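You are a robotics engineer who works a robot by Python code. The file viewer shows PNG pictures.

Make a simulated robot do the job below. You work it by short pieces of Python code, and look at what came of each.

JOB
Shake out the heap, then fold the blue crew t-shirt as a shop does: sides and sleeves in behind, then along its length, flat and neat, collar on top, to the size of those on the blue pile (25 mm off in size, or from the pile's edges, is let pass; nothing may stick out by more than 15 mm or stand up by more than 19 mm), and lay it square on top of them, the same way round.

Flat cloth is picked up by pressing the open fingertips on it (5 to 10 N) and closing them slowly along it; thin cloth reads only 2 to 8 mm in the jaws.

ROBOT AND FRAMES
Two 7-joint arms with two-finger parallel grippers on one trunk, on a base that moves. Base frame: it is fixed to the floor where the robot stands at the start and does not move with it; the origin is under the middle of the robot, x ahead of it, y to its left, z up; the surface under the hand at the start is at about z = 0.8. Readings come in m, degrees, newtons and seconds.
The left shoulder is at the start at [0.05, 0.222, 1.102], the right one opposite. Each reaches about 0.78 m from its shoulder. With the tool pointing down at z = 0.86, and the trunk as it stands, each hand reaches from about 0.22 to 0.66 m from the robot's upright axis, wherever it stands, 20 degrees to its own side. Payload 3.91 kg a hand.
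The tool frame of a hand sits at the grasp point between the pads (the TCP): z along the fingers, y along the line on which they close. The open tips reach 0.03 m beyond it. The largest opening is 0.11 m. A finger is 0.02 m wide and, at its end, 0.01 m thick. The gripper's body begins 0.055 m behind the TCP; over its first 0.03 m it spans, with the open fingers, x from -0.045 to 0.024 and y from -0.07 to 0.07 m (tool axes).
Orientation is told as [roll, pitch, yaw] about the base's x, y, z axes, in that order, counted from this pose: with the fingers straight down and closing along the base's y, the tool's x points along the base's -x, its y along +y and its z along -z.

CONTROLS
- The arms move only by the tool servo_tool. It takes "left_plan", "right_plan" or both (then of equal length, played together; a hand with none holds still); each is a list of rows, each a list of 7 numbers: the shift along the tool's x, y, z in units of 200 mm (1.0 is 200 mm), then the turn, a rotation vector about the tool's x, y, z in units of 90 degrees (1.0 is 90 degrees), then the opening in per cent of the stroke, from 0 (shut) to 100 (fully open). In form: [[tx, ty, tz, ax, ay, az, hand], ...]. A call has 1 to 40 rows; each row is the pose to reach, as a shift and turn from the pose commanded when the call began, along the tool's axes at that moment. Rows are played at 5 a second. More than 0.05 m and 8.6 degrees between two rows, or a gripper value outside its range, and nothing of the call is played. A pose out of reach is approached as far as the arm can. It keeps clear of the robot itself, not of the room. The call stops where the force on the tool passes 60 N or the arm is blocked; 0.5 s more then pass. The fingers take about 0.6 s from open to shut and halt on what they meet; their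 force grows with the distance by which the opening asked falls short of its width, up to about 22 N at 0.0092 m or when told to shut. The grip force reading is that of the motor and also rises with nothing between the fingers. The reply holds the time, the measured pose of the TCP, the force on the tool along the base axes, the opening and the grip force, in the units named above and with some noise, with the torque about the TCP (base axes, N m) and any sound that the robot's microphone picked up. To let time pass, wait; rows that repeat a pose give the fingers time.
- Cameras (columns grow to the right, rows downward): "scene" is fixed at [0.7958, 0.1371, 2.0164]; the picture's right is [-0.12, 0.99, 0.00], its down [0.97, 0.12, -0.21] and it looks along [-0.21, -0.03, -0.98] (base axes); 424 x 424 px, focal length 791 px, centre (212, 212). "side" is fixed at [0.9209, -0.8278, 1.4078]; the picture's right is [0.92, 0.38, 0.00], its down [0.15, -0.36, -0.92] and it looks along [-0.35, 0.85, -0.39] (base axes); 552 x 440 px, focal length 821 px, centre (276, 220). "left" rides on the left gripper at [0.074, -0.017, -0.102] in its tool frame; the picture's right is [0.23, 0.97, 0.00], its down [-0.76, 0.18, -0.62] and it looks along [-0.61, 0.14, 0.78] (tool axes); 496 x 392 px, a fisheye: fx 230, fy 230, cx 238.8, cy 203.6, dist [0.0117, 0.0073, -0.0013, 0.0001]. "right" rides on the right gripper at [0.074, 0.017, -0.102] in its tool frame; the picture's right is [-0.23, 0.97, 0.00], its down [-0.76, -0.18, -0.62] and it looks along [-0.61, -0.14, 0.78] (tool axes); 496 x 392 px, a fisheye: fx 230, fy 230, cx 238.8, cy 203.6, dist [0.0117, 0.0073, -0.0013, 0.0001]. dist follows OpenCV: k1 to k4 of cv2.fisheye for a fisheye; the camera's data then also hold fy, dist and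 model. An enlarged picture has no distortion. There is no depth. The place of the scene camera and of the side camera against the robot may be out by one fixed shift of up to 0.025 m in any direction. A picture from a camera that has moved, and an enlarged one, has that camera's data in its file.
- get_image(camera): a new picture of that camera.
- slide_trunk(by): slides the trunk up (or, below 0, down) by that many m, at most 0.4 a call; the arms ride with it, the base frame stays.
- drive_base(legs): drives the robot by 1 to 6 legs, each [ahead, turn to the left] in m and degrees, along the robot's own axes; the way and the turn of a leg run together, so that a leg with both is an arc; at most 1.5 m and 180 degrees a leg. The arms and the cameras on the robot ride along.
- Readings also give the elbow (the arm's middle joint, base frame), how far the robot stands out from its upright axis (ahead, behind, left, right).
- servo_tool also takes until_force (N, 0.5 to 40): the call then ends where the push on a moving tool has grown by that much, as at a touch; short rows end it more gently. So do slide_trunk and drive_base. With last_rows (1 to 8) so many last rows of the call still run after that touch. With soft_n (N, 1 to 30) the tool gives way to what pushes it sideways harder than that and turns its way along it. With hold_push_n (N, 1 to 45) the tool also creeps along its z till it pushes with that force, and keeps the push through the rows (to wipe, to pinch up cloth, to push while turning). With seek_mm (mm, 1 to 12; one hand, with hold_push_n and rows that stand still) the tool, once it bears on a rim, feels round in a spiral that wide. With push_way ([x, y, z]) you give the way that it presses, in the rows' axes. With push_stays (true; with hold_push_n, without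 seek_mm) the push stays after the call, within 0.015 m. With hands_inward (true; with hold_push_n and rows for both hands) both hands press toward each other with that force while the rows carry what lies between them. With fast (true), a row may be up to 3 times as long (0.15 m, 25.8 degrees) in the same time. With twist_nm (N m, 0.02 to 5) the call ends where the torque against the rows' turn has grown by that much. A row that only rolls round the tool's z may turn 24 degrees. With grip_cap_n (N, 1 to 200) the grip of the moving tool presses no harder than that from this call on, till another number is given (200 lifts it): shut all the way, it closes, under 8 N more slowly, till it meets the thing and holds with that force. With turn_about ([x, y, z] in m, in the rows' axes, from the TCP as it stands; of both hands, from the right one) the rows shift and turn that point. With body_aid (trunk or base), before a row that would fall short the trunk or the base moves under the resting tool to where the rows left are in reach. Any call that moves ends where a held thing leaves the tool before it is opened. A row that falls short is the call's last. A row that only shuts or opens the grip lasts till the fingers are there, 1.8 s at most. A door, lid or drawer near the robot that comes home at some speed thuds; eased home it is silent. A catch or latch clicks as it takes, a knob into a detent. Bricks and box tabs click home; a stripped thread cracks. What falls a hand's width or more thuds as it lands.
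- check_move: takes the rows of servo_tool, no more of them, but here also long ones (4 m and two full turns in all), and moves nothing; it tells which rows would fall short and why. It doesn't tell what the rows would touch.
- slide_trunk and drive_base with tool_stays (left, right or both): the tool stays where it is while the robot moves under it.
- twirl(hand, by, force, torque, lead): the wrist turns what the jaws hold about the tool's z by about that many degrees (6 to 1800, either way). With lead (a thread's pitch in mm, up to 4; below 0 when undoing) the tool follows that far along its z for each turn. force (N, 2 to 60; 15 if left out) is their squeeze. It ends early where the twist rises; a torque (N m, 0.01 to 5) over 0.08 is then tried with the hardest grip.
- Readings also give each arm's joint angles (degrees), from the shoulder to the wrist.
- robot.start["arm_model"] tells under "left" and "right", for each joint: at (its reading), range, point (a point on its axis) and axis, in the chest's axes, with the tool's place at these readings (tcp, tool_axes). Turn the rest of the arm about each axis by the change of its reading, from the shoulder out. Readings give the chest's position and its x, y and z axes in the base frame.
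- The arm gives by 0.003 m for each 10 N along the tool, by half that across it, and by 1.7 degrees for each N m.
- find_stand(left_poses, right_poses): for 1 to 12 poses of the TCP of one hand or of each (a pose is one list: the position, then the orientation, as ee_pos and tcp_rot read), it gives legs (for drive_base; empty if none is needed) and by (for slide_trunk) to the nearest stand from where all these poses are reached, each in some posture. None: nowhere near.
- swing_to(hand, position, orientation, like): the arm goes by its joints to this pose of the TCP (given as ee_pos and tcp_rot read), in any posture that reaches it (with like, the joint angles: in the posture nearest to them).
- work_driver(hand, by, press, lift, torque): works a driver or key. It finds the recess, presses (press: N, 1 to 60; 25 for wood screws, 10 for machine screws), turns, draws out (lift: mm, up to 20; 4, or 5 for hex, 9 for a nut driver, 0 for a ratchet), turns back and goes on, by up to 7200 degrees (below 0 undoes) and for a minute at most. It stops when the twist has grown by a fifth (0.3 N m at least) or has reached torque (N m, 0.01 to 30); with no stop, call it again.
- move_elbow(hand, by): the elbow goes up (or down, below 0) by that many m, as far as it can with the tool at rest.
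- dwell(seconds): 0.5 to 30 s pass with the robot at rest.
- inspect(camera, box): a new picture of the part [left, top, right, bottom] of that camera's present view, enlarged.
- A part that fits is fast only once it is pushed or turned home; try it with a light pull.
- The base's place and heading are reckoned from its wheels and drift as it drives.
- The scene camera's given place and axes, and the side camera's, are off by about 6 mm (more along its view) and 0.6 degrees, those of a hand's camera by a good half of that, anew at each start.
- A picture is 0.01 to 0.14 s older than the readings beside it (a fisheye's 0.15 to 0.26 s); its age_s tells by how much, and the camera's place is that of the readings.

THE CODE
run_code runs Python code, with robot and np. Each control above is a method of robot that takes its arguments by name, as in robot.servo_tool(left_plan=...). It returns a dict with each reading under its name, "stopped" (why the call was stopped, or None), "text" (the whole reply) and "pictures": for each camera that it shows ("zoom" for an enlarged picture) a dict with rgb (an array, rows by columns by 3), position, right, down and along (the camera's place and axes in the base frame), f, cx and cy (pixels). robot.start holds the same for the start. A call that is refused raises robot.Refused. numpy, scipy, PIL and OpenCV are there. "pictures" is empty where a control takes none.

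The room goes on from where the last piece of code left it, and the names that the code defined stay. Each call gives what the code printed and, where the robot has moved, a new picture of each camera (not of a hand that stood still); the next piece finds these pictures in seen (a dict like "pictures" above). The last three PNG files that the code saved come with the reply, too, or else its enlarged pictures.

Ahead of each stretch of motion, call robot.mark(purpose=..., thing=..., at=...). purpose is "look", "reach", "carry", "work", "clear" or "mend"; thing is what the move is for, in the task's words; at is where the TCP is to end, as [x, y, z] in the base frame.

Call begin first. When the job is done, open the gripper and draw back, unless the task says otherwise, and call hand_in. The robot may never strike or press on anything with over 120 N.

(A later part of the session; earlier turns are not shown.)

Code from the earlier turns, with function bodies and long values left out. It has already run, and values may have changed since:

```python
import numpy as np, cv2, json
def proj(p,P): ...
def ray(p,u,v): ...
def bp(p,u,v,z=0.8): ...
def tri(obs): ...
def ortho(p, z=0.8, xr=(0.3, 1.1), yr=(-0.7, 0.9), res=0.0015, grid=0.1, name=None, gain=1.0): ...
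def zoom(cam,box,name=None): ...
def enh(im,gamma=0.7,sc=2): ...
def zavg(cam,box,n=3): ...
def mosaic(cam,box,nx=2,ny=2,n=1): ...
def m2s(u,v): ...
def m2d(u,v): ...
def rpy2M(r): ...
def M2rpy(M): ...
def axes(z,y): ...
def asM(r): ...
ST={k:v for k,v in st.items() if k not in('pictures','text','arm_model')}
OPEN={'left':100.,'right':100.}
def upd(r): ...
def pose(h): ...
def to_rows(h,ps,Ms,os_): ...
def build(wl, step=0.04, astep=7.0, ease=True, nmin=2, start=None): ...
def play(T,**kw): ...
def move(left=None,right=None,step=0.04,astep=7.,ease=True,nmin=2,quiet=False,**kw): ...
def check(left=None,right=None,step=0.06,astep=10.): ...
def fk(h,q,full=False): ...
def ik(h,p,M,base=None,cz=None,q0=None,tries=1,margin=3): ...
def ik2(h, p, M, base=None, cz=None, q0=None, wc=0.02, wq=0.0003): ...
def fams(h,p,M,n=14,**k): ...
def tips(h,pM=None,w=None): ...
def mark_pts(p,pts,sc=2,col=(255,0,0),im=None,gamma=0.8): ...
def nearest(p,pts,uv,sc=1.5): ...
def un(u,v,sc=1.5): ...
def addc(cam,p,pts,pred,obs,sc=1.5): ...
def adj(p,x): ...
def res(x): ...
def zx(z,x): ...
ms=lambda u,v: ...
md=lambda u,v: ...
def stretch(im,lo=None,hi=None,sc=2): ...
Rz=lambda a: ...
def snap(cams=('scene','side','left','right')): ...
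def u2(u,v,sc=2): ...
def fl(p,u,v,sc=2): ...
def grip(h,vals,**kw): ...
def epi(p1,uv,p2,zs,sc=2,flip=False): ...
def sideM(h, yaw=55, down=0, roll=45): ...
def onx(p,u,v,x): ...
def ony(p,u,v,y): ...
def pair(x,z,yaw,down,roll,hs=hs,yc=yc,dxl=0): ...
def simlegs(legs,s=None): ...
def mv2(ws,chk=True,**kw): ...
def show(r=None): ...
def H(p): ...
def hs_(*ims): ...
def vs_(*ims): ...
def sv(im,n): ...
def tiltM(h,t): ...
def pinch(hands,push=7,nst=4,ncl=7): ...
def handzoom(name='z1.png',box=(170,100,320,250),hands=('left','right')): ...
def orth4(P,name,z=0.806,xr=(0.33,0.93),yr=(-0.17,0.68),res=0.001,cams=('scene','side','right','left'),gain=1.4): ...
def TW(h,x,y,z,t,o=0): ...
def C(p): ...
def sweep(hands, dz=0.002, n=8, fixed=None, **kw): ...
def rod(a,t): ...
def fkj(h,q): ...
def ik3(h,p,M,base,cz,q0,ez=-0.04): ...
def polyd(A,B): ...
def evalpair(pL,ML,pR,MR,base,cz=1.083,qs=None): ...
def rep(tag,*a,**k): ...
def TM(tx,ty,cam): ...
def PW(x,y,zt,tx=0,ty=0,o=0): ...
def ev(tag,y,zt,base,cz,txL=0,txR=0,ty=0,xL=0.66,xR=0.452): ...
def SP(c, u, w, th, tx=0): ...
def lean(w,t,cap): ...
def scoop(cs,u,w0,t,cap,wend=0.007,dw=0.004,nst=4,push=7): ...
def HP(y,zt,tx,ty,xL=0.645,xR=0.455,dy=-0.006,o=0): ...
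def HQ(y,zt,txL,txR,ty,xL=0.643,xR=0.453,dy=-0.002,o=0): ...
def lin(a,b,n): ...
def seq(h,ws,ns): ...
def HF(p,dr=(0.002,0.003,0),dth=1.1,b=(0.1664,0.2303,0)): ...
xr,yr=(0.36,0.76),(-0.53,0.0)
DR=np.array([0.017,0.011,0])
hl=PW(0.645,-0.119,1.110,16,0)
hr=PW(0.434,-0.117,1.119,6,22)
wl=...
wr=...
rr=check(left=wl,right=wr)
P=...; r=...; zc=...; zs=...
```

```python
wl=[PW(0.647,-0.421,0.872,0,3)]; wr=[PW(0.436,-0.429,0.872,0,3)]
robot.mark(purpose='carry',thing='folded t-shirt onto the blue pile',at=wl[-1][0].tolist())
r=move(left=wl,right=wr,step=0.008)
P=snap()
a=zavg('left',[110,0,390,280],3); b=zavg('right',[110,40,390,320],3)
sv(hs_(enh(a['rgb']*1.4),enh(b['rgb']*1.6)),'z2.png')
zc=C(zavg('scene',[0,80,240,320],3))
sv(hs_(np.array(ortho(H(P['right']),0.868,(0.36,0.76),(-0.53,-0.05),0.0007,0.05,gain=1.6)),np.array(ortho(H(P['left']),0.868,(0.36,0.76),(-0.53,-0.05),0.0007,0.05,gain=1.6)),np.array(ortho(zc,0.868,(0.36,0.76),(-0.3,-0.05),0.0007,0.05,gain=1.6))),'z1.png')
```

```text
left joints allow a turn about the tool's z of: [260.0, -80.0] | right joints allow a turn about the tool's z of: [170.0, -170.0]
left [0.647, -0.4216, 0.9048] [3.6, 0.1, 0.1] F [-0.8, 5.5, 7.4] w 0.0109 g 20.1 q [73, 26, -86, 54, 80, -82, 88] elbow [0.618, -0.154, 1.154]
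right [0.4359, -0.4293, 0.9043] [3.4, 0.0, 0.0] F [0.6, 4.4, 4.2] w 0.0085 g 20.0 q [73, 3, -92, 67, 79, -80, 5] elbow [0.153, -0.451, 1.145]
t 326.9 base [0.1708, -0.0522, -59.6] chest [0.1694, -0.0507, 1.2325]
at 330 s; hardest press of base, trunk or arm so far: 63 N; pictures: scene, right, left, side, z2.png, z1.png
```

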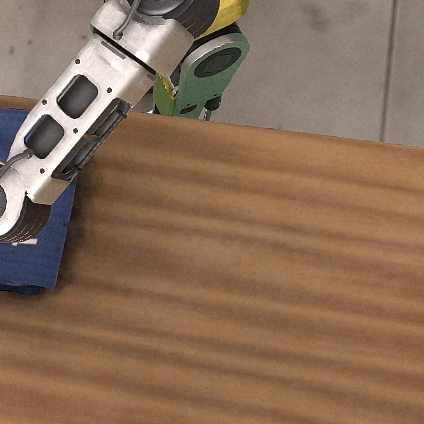

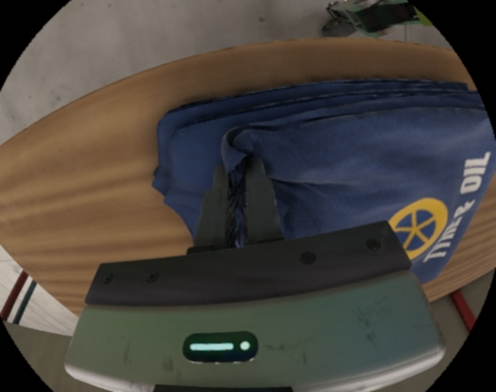

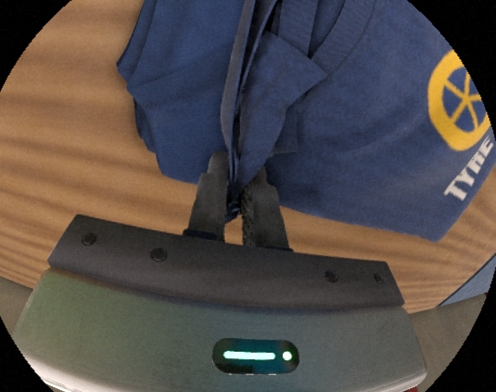

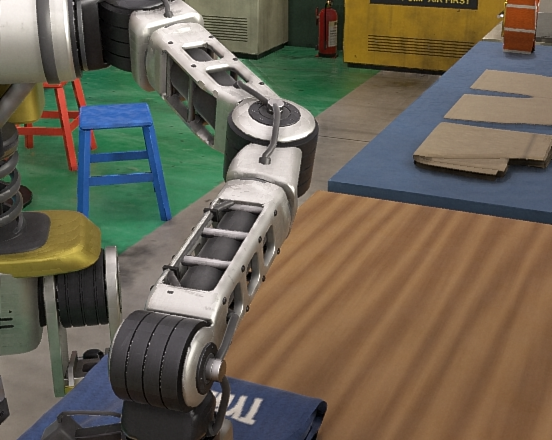

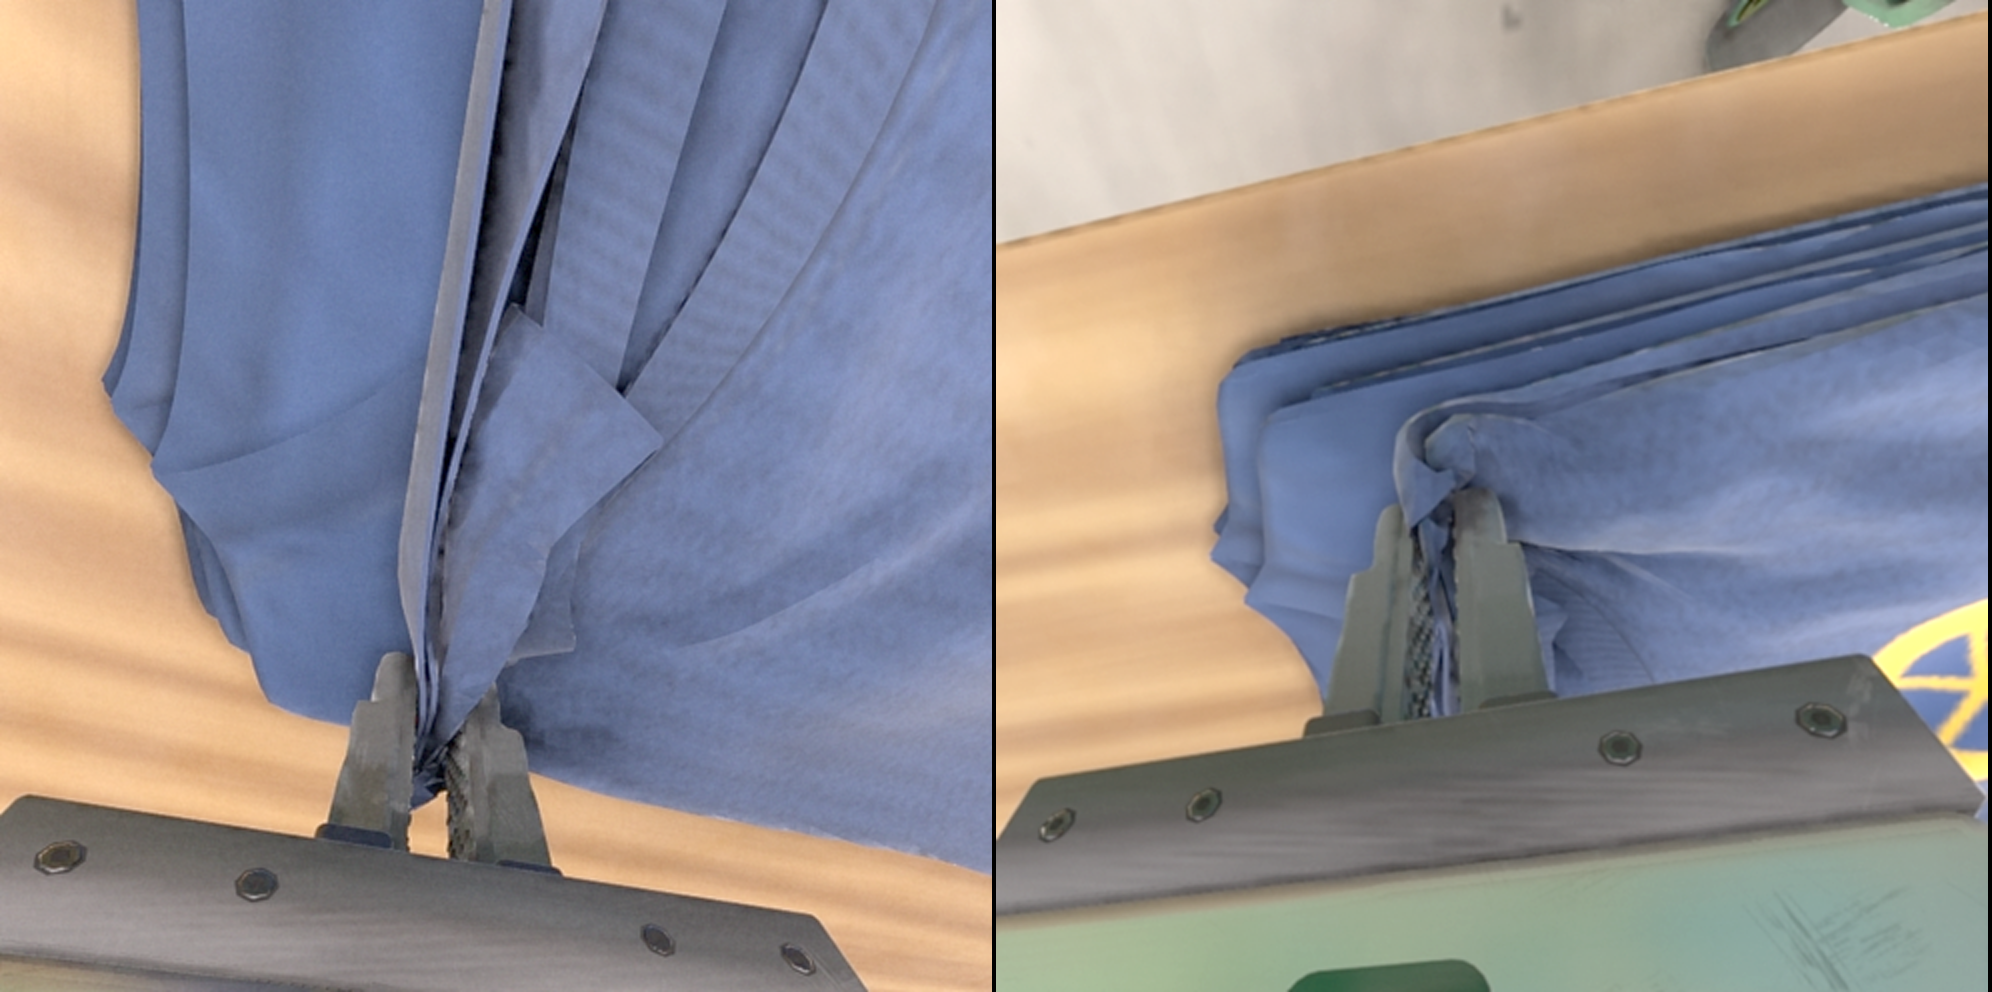

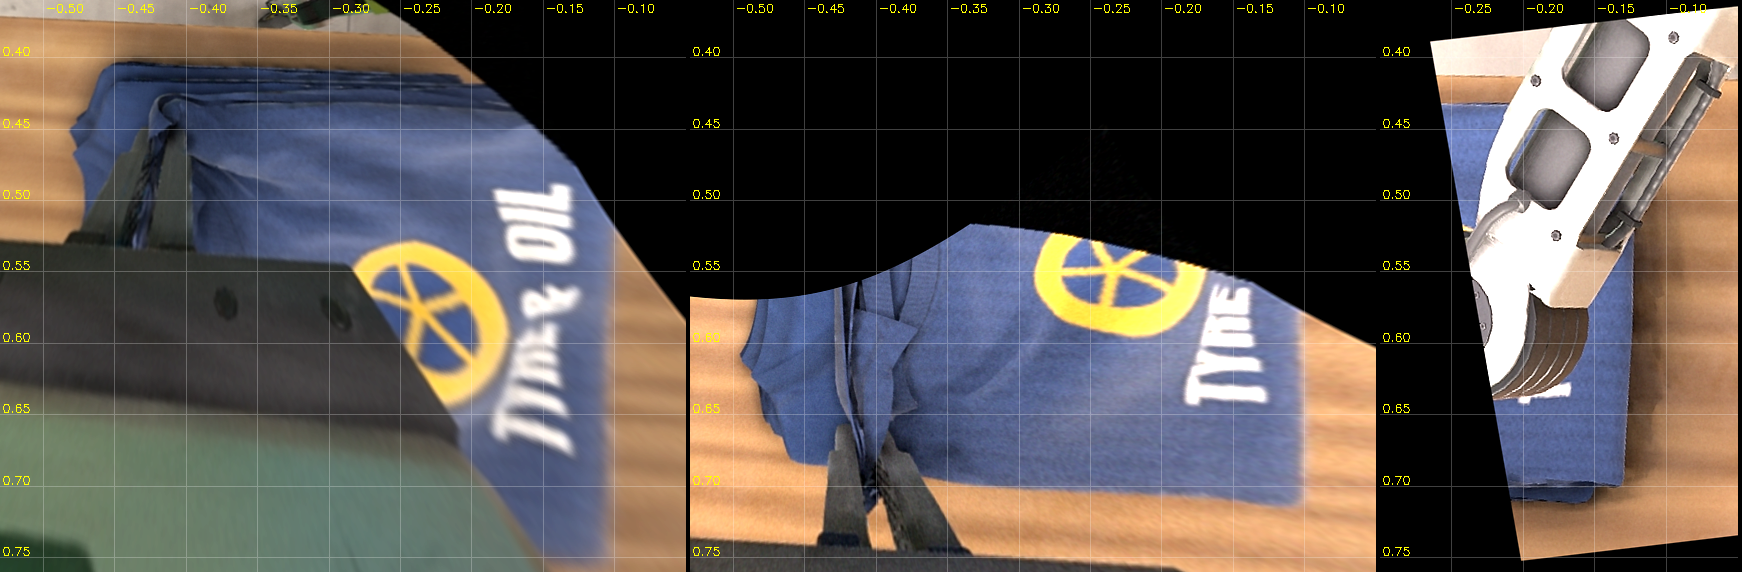

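```python
cs={'left':np.array([0.647,-0.4140,0.8775]),'right':np.array([0.436,-0.4230,0.877])}
robot.mark(purpose='clear',thing='folded t-shirt',at=SP(cs['left'],-1,0.056,-3)[0].tolist())
r=play({h:seq(h,[SP(c,-1,0.016,2),SP(c,-1,0.056,-3)],[2,6]) for h,c in cs.items()}); show(r)
a=zavg('left',[110,0,390,280],3); b=zavg('right',[110,40,390,320],3)
sv(hs_(enh(a['rgb']*1.4),enh(b['rgb']*1.6)),'z2.png')
oa=ortho(a,0.872,(0.53,0.71),(-0.52,-0.34),0.00025,0.02,gain=1.7); ob=ortho(b,0.872,(0.38,0.56),(-0.52,-0.34),0.00025,0.02,gain=2.0)
sv(hs_(np.array(oa),np.array(ob)),'z1.png')
```

```text
left joints allow a turn about the tool's z of: [260.0, -80.0] | right joints allow a turn about the tool's z of: [170.0, -180.0]
left [0.6472, -0.4419, 0.9061] [-3.6, -0.3, 0.1] F [-0.3, 0.3, 0.9] w 0.0558 g 0.0 q [72, 27, -84, 56, 78, -76, 89] elbow [0.622, -0.148, 1.152]
right [0.4359, -0.4509, 0.9051] [-3.5, 0.1, -0.5] F [-0.7, 0.7, -0.1] w 0.0561 g 0.1 q [75, 3, -96, 67, 75, -79, 8] elbow [0.155, -0.453, 1.156]
t 332.6 base [0.1709, -0.0523, -59.6] chest [0.1701, -0.0521, 1.233]
at 333 s; hardest press of base, trunk or arm so far: 63 N; pictures: scene, right, left, side, z2.png, z1.png
```

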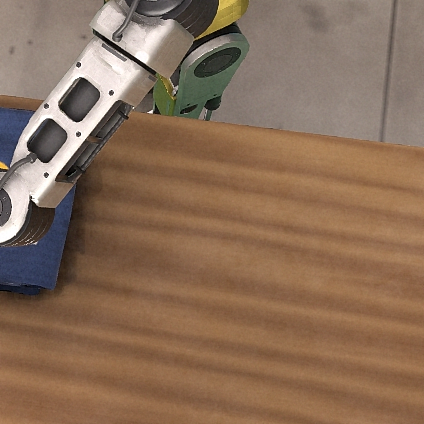

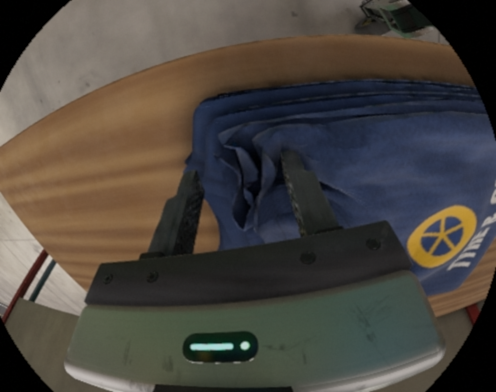

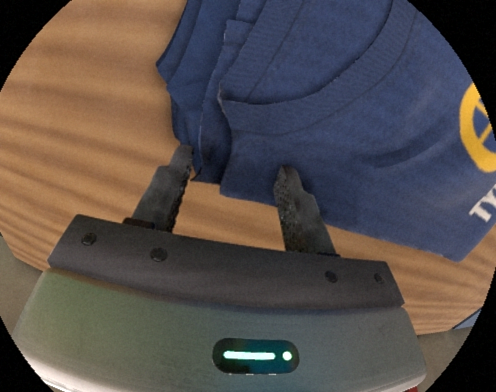

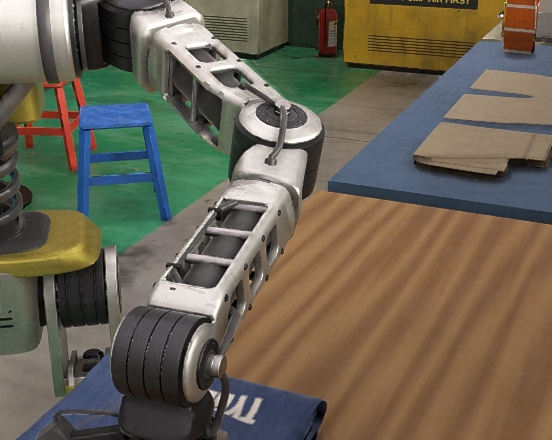

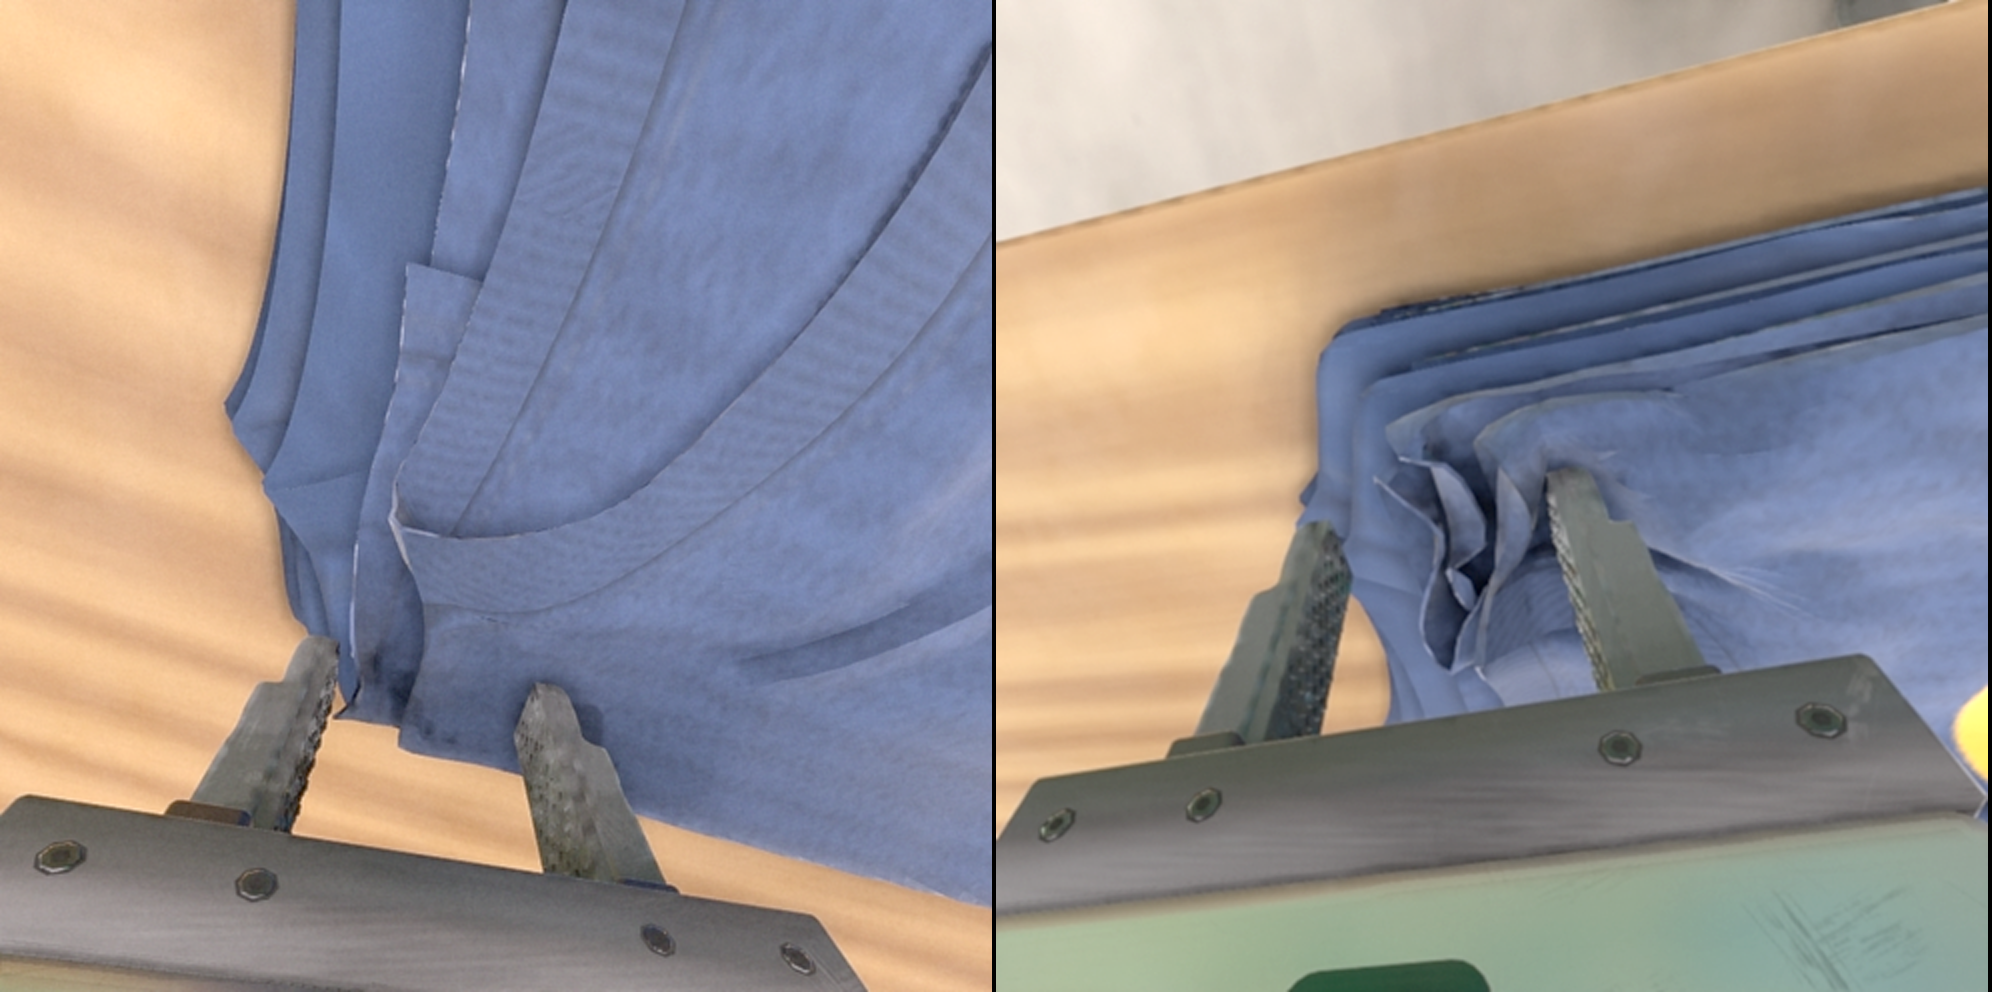

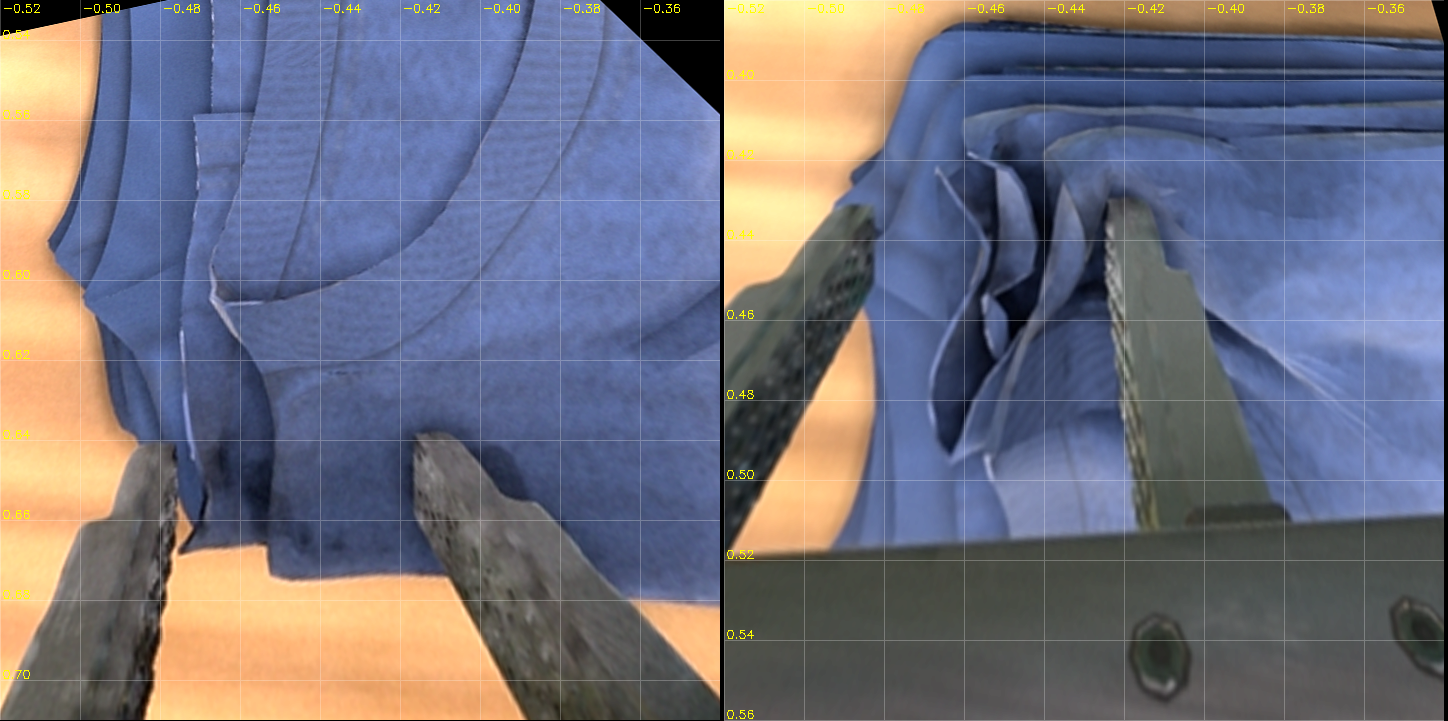

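```python
wl=[SP([0.647,-0.414,0.8745],-1,0.056,-4),SP([0.649,-0.434,0.874],-1,0.056,-6)]
wr=[SP([0.435,-0.427,0.876],-1,0.056,-4),SP([0.430,-0.452,0.875],-1,0.056,-6)]
robot.mark(purpose='work',thing='smooth the shoulders of the t-shirt',at=wl[-1][0].tolist())
r=play({'left':seq('left',wl,[2,6]),'right':seq('right',wr,[2,6])}); show(r)
def lookends(n=3,z=0.872):
    a=zavg('left',[110,0,390,280],n); b=zavg('right',[110,40,390,320],n)
    sv(hs_(enh(a['rgb']*1.4),enh(b['rgb']*1.6)),'z2.png')
    oa=ortho(a,z,(0.53,0.71),(-0.52,-0.34),0.00025,0.02,gain=1.7); ob=ortho(b,z,(0.38,0.56),(-0.52,-0.34),0.00025,0.02,gain=2.0)
    zc=C(zavg('scene',[0,80,240,320],3))
    sv(hs_(np.array(oa),np.array(ob),np.array(ortho(zc,0.872,(0.36,0.76),(-0.26,-0.08),0.00056,0.05,gain=1.6))),'z1.png')
    return a,b
a,b=lookends()
```

```text
left joints allow a turn about the tool's z of: [260.0, -80.0] | right joints allow a turn about the tool's z of: [170.0, -170.0]
left [0.6485, -0.4589, 0.9064] [-5.9, 0.2, 0.0] F [-1.2, 0.9, 2.3] w 0.0558 g 0.2 q [72, 25, -83, 52, 78, -74, 87] elbow [0.614, -0.158, 1.151]
right [0.4295, -0.4767, 0.9084] [-5.7, -0.1, 0.1] F [-2.1, 1.8, -0.4] w 0.0561 g 0.1 q [76, 4, -96, 66, 74, -79, 5] elbow [0.147, -0.459, 1.16]
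t 334.6 base [0.1709, -0.0523, -59.6] chest [0.1701, -0.0522, 1.233]
at 335 s; hardest press of base, trunk or arm so far: 63 N; pictures: scene, right, left, side, z2.png, z1.png
```

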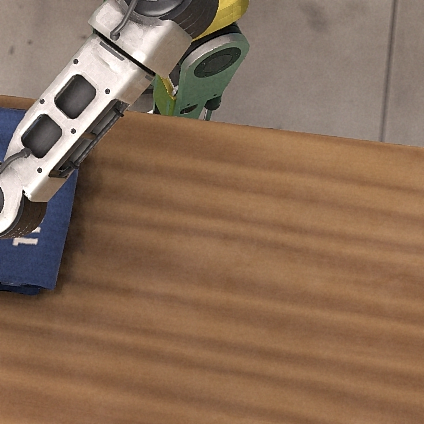

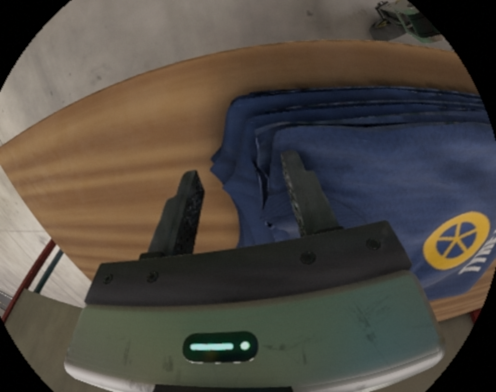

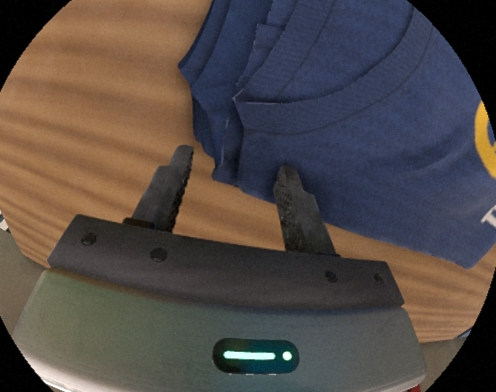

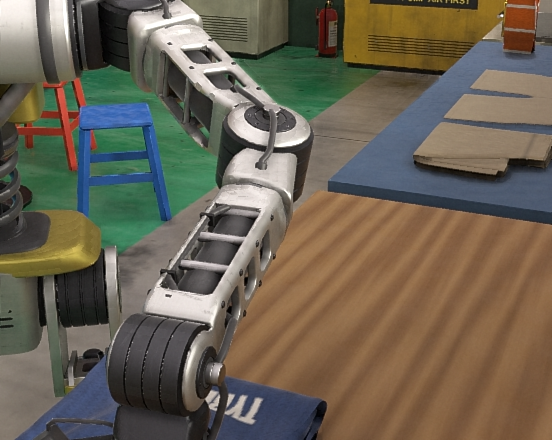

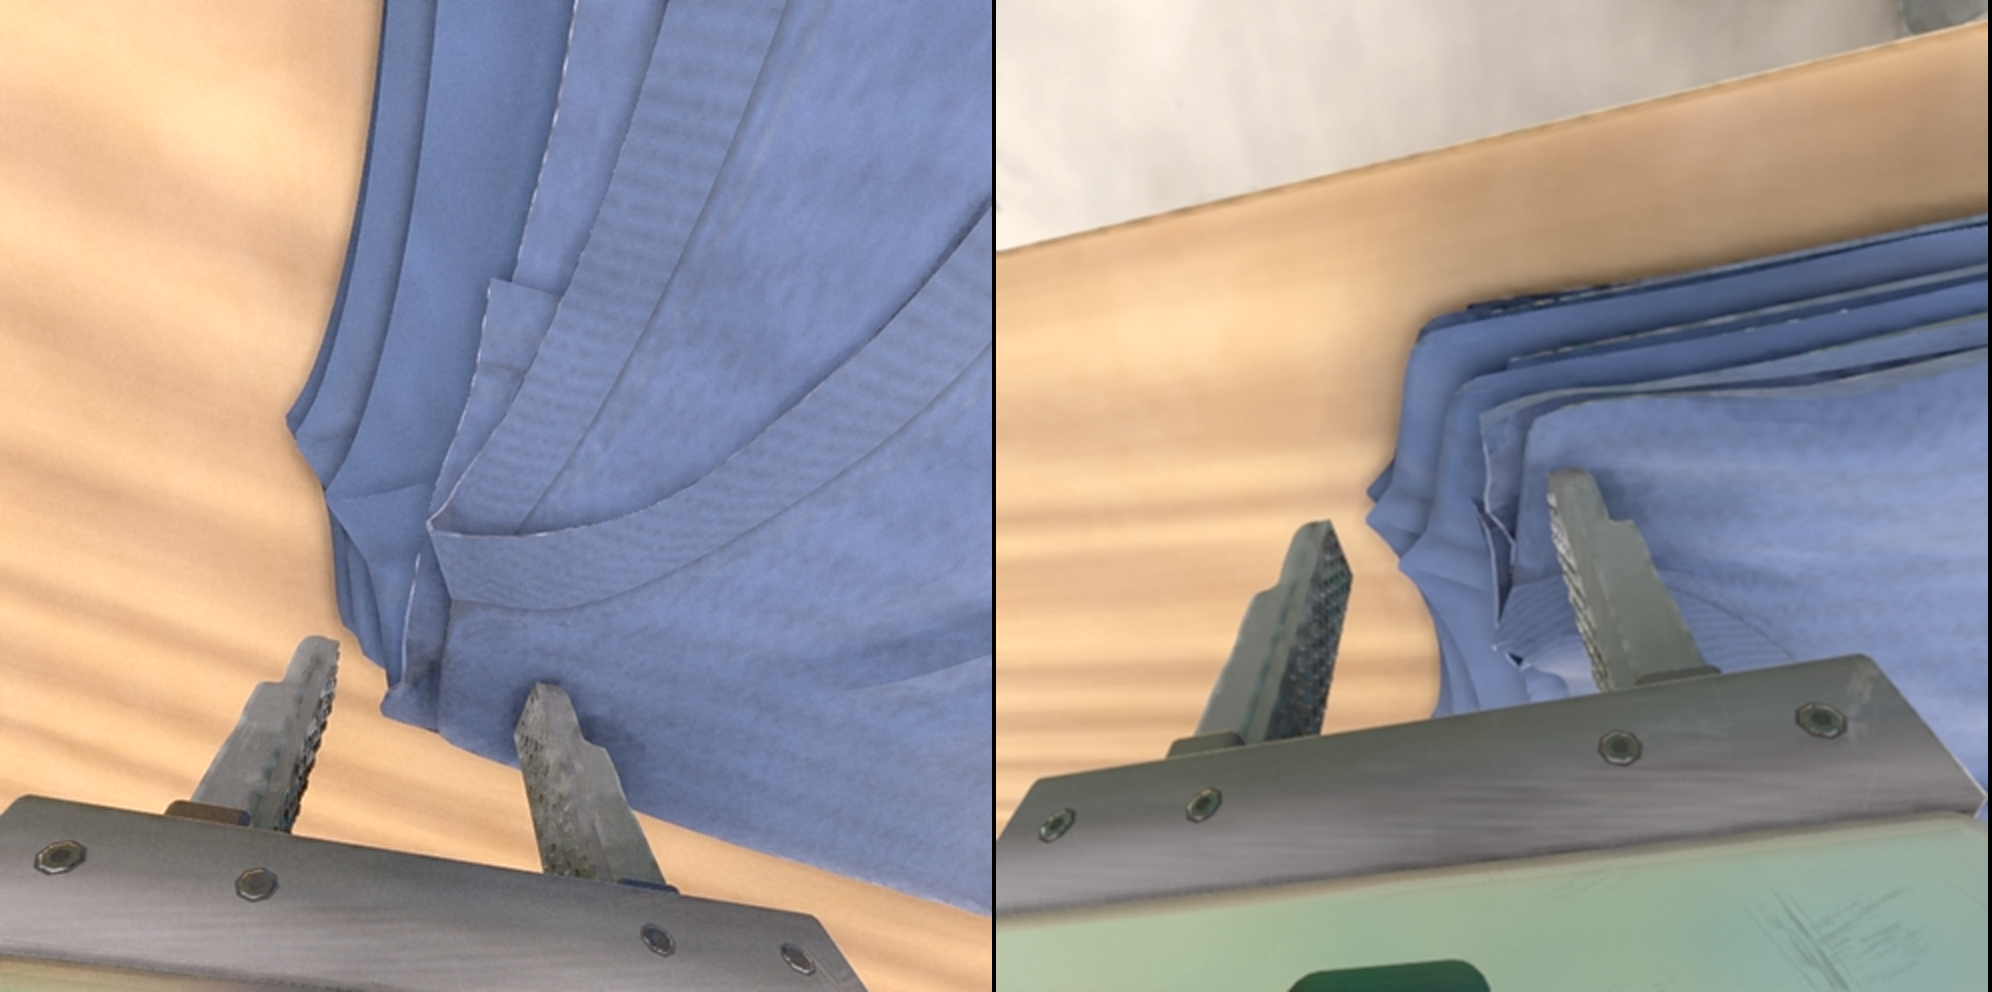

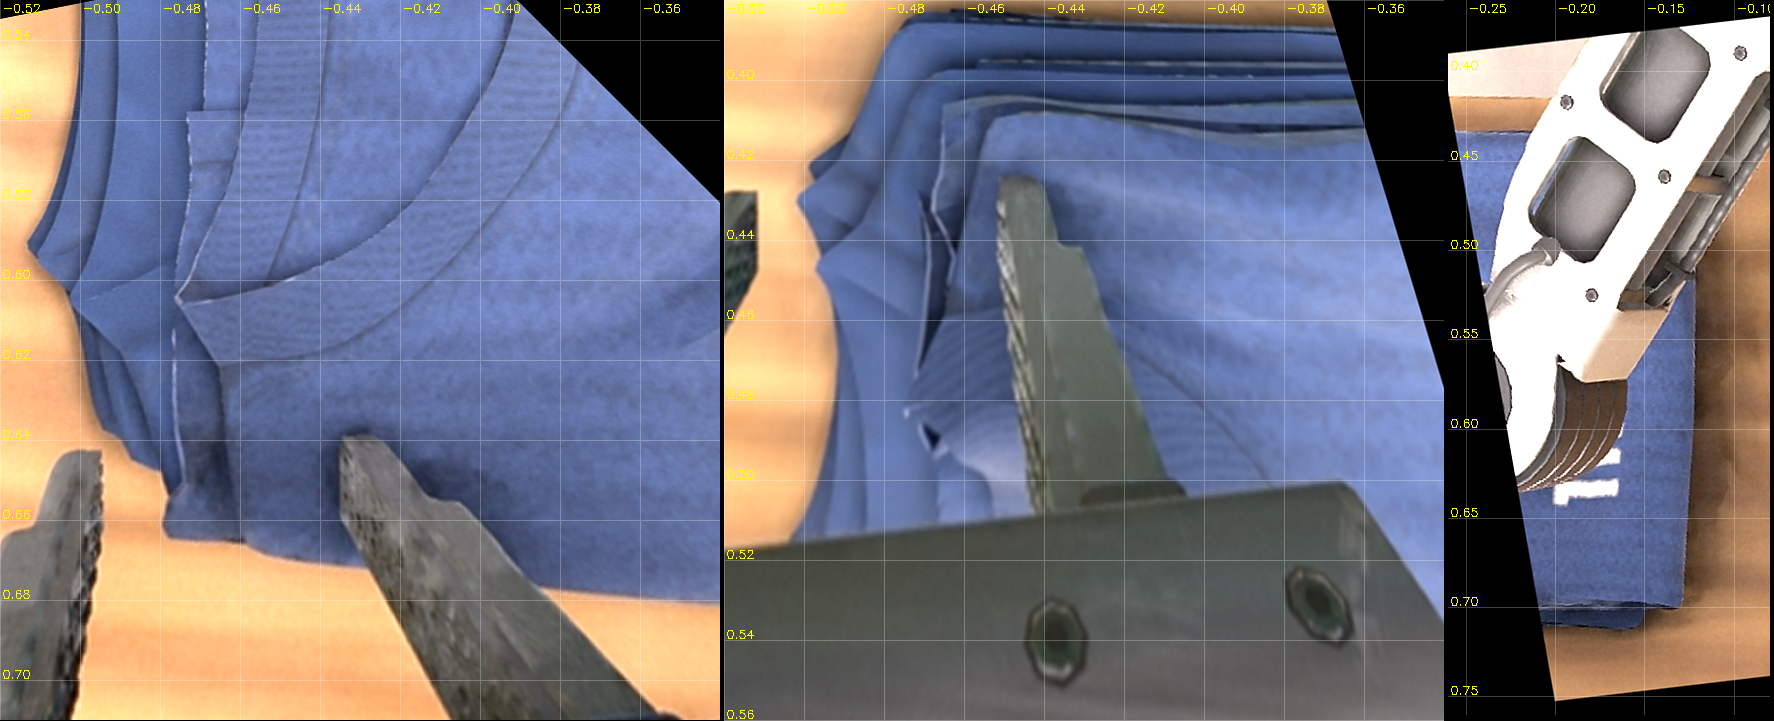

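```python
cs={'left':np.array([0.633,-0.424,0.877]),'right':np.array([0.452,-0.422,0.877])}
cur={'left':np.array([0.6485,-0.434,0.874]),'right':np.array([0.4295,-0.452,0.876])}
robot.mark(purpose='work',thing='smooth the collar end of the t-shirt',at=SP(cs['left']+[0,-0.017,-0.004],-1,0.056,-6)[0].tolist())
r=play({h:seq(h,[SP(cur[h]+[0,0,0.016],-1,0.056,-6),SP(c+[0,0,0.016],-1,0.056,-6),SP(c,-1,0.056,-6)],[1,2,2]) for h,c in cs.items()})
T={}
for h in cs:
    p,M=pose(h); T[h]=([p]*5,[M]*5,[OPEN[h]]*5)
r=play(T,hold_push_n=3); show(r)
for h in cs: print(h,np.round(tips(h)[[0,4]],4),ST.get(h+'_mean force'))
T={}
for h in cs:
    p,M=pose(h); T[h]=([p+[0,-0.017*t,0] for t in np.arange(1,7)/6],[M]*6,[OPEN[h]]*6)
r=play(T); show(r)
a,b=lookends()
```

```text
left joints allow a turn about the tool's z of: [260.0, -80.0] | right joints allow a turn about the tool's z of: [170.0, -180.0]
left [0.634, -0.4485, 0.9059] [-6.0, 0.0, 0.0] F [0.2, 0.9, 1.3] w 0.0558 g 0.0 q [71, 28, -83, 60, 76, -74, 92] elbow [0.622, -0.145, 1.148]
right [0.4522, -0.4464, 0.9064] [-6.2, 0.3, 0.0] F [0.1, 1.5, 0.8] w 0.0561 g 0.1 q [76, -1, -97, 64, 74, -79, 9] elbow [0.172, -0.443, 1.159]
t 337.4 base [0.1708, -0.0523, -59.6] chest [0.1701, -0.0521, 1.2328]
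left [[ 0.644  -0.4794  0.879 ]
 [ 0.644  -0.4239  0.8731]] [0.23, -0.15, 0.99]
right [[ 0.4621 -0.4775  0.8796]
 [ 0.462  -0.4218  0.8735]] [0.1, 1.64, 0.75]
left joints allow a turn about the tool's z of: [260.0, -80.0] | right joints allow a turn about the tool's z of: [170.0, -170.0]
left [0.6338, -0.4656, 0.9058] [-5.9, 0.0, 0.1] F [-0.5, 0.6, 1.1] w 0.0558 g 0.2 q [72, 23, -82, 53, 76, -74, 89] elbow [0.609, -0.163, 1.148]
right [0.4526, -0.4633, 0.9067] [-6.2, 0.3, 0.1] F [-0.7, 1.7, -0.4] w 0.0561 g 0.3 q [76, -1, -96, 61, 74, -79, 5] elbow [0.172, -0.443, 1.159]
t 339.0 base [0.1708, -0.0523, -59.6] chest [0.1701, -0.052, 1.2328]
at 339 s; hardest press of base, trunk or arm so far: 63 N; pictures: scene, right, left, side, z2.png, z1.png
```

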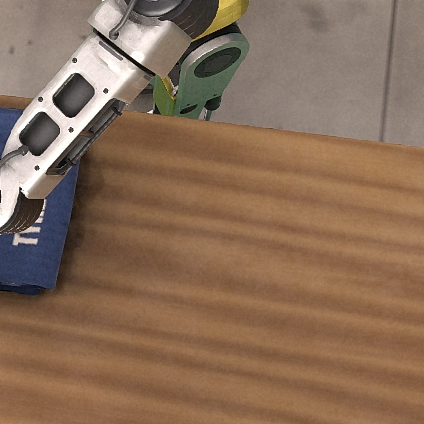

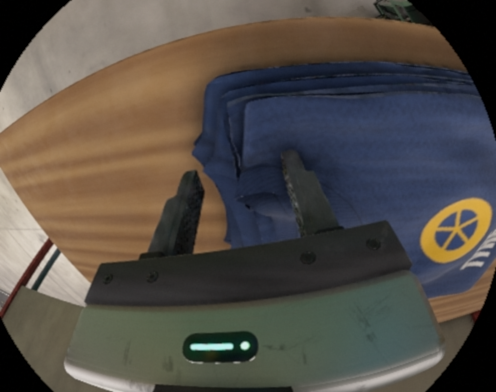

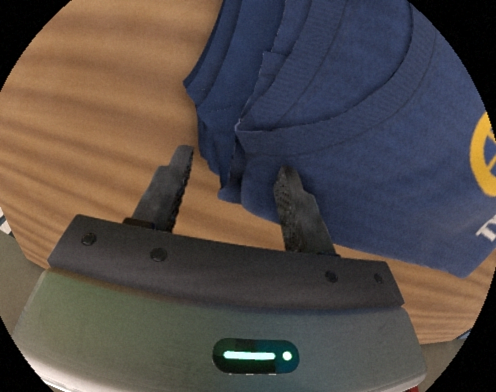

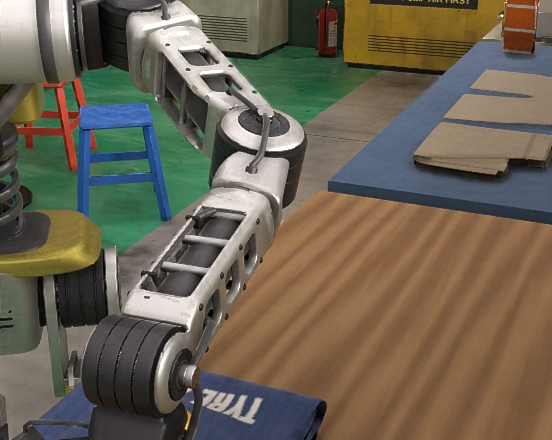

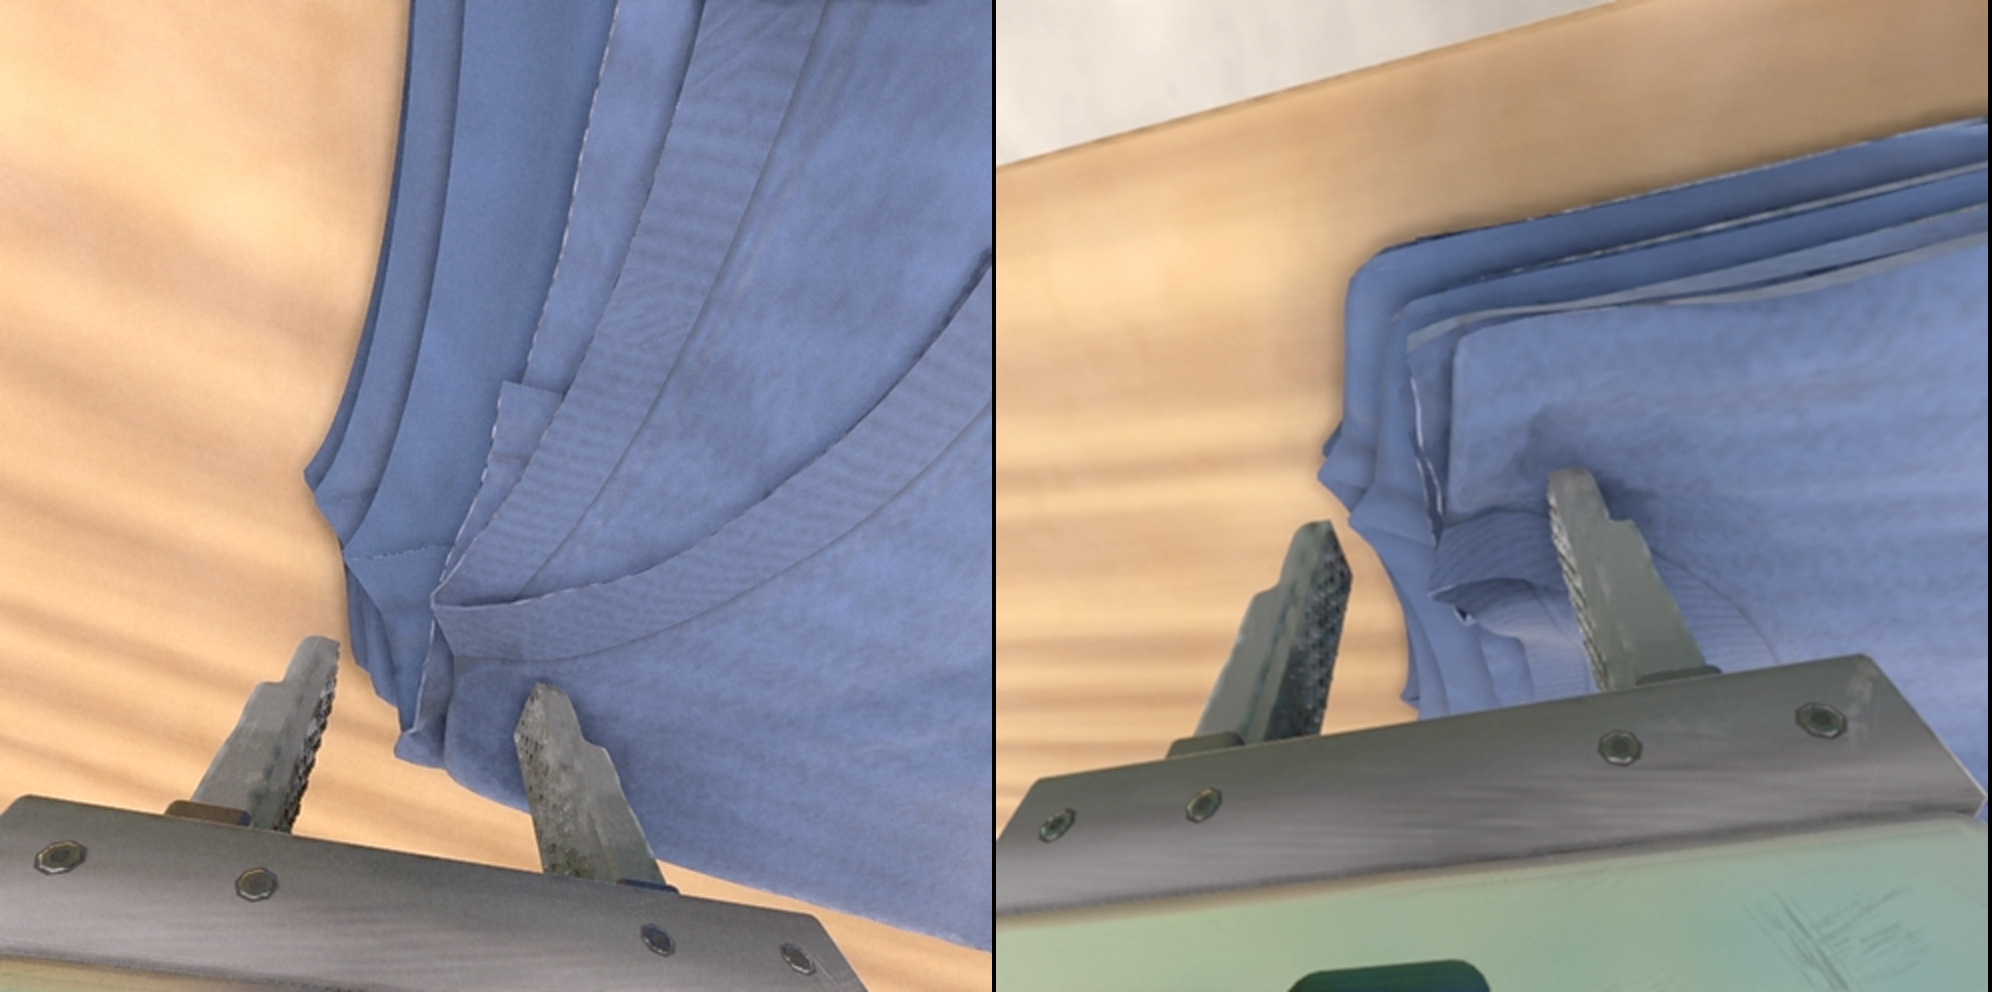

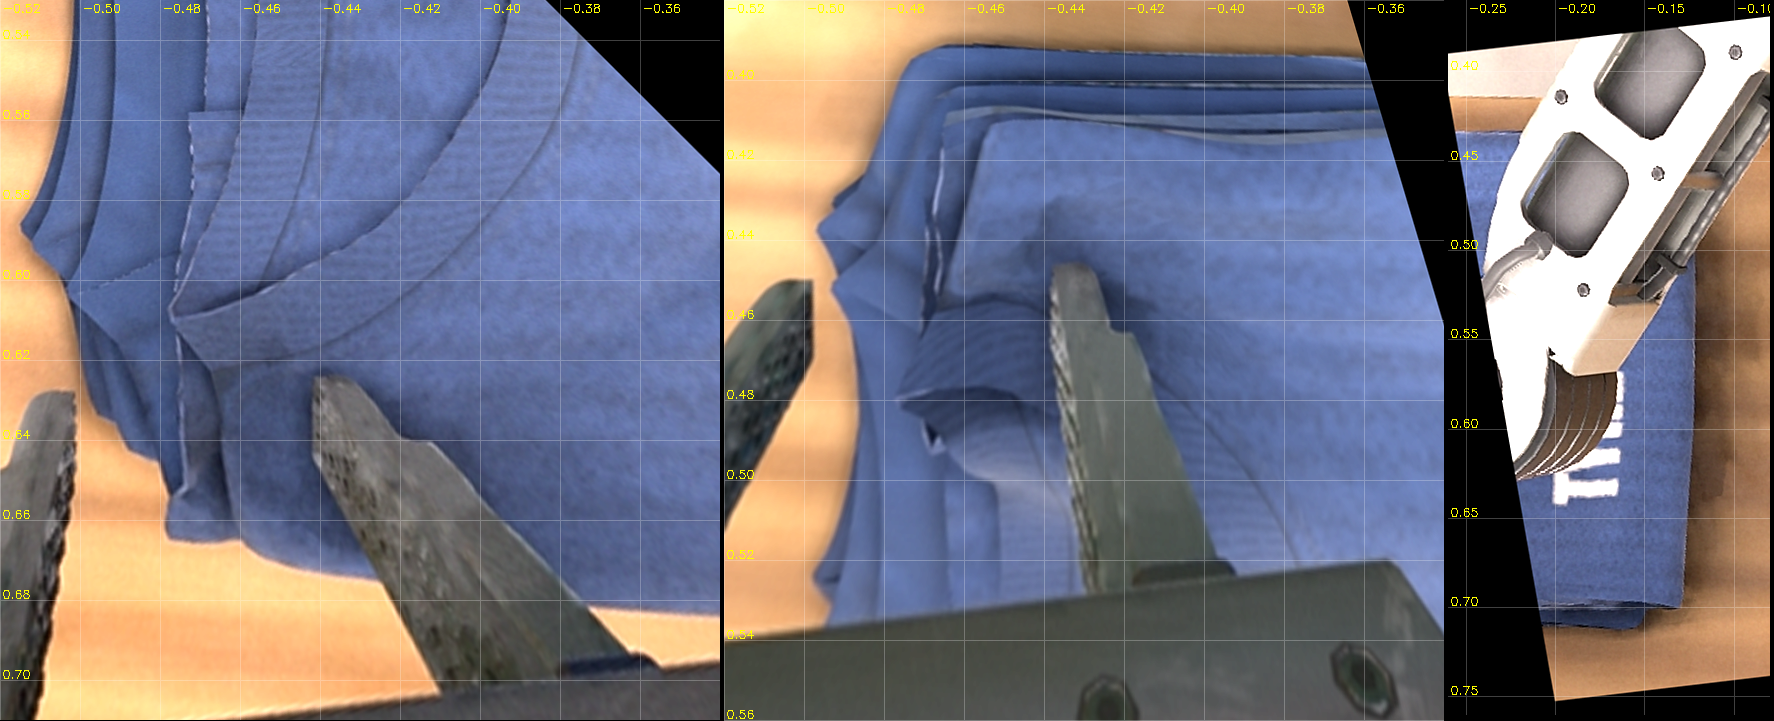

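```python
robot.mark(purpose='work',thing='draw the top half of the t-shirt to size',at=[0.634,-0.497,0.905])
T={}
for h in cs:
    p,M=pose(h); T[h]=([p]*6,[M]*6,[OPEN[h]]*6)
r=play(T,hold_push_n=5); show(r)
for h in cs: print(h,np.round(tips(h)[[0,4]],4),ST.get(h+'_mean force'))
T={}
for h in cs:
    p,M=pose(h); T[h]=([p+[0,-0.009*t,0] for t in np.arange(1,5)/4],[M]*4,[OPEN[h]]*4)
r=play(T); show(r)
a,b=lookends()
```

```text
left joints allow a turn about the tool's z of: [260.0, -80.0] | right joints allow a turn about the tool's z of: [170.0, -170.0]
left [0.6333, -0.4657, 0.902] [-5.9, 0.0, 0.0] F [-1.2, 0.1, 4.0] w 0.0558 g 0.1 q [71, 23, -82, 52, 76, -74, 88] elbow [0.607, -0.164, 1.146]
right [0.4523, -0.4641, 0.901] [-6.0, 0.3, 0.1] F [-1.2, 1.2, 4.2] w 0.0561 g 0.1 q [75, -1, -96, 60, 74, -78, 5] elbow [0.172, -0.441, 1.156]
t 340.6 base [0.1709, -0.0523, -59.6] chest [0.1699, -0.0516, 1.2329]
left [[ 0.6433 -0.4965  0.875 ]
 [ 0.6433 -0.441   0.8693]] [-0.75, 0.06, 2.76]
right [[ 0.4622 -0.4951  0.874 ]
 [ 0.4621 -0.4393  0.8682]] [-0.92, 1.36, 2.33]
left joints allow a turn about the tool's z of: [260.0, -90.0] | right joints allow a turn about the tool's z of: [170.0, -170.0]
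left [0.6336, -0.4749, 0.9009] [-5.9, 0.0, 0.1] F [-0.2, 2.3, 2.6] w 0.0558 g 0.6 q [72, 20, -82, 47, 76, -74, 86] elbow [0.598, -0.175, 1.146]
right [0.4526, -0.4719, 0.9006] [-5.8, 0.3, 0.1] F [-1.2, 4.1, 4.7] w 0.0564 g 0.9 q [75, -2, -96, 58, 74, -78, 3] elbow [0.173, -0.441, 1.155]
t 342.4 base [0.1709, -0.0523, -59.6] chest [0.1697, -0.0514, 1.2329]
at 342 s; hardest press of base, trunk or arm so far: 63 N; pictures: scene, right, left, side, z2.png, z1.png
```

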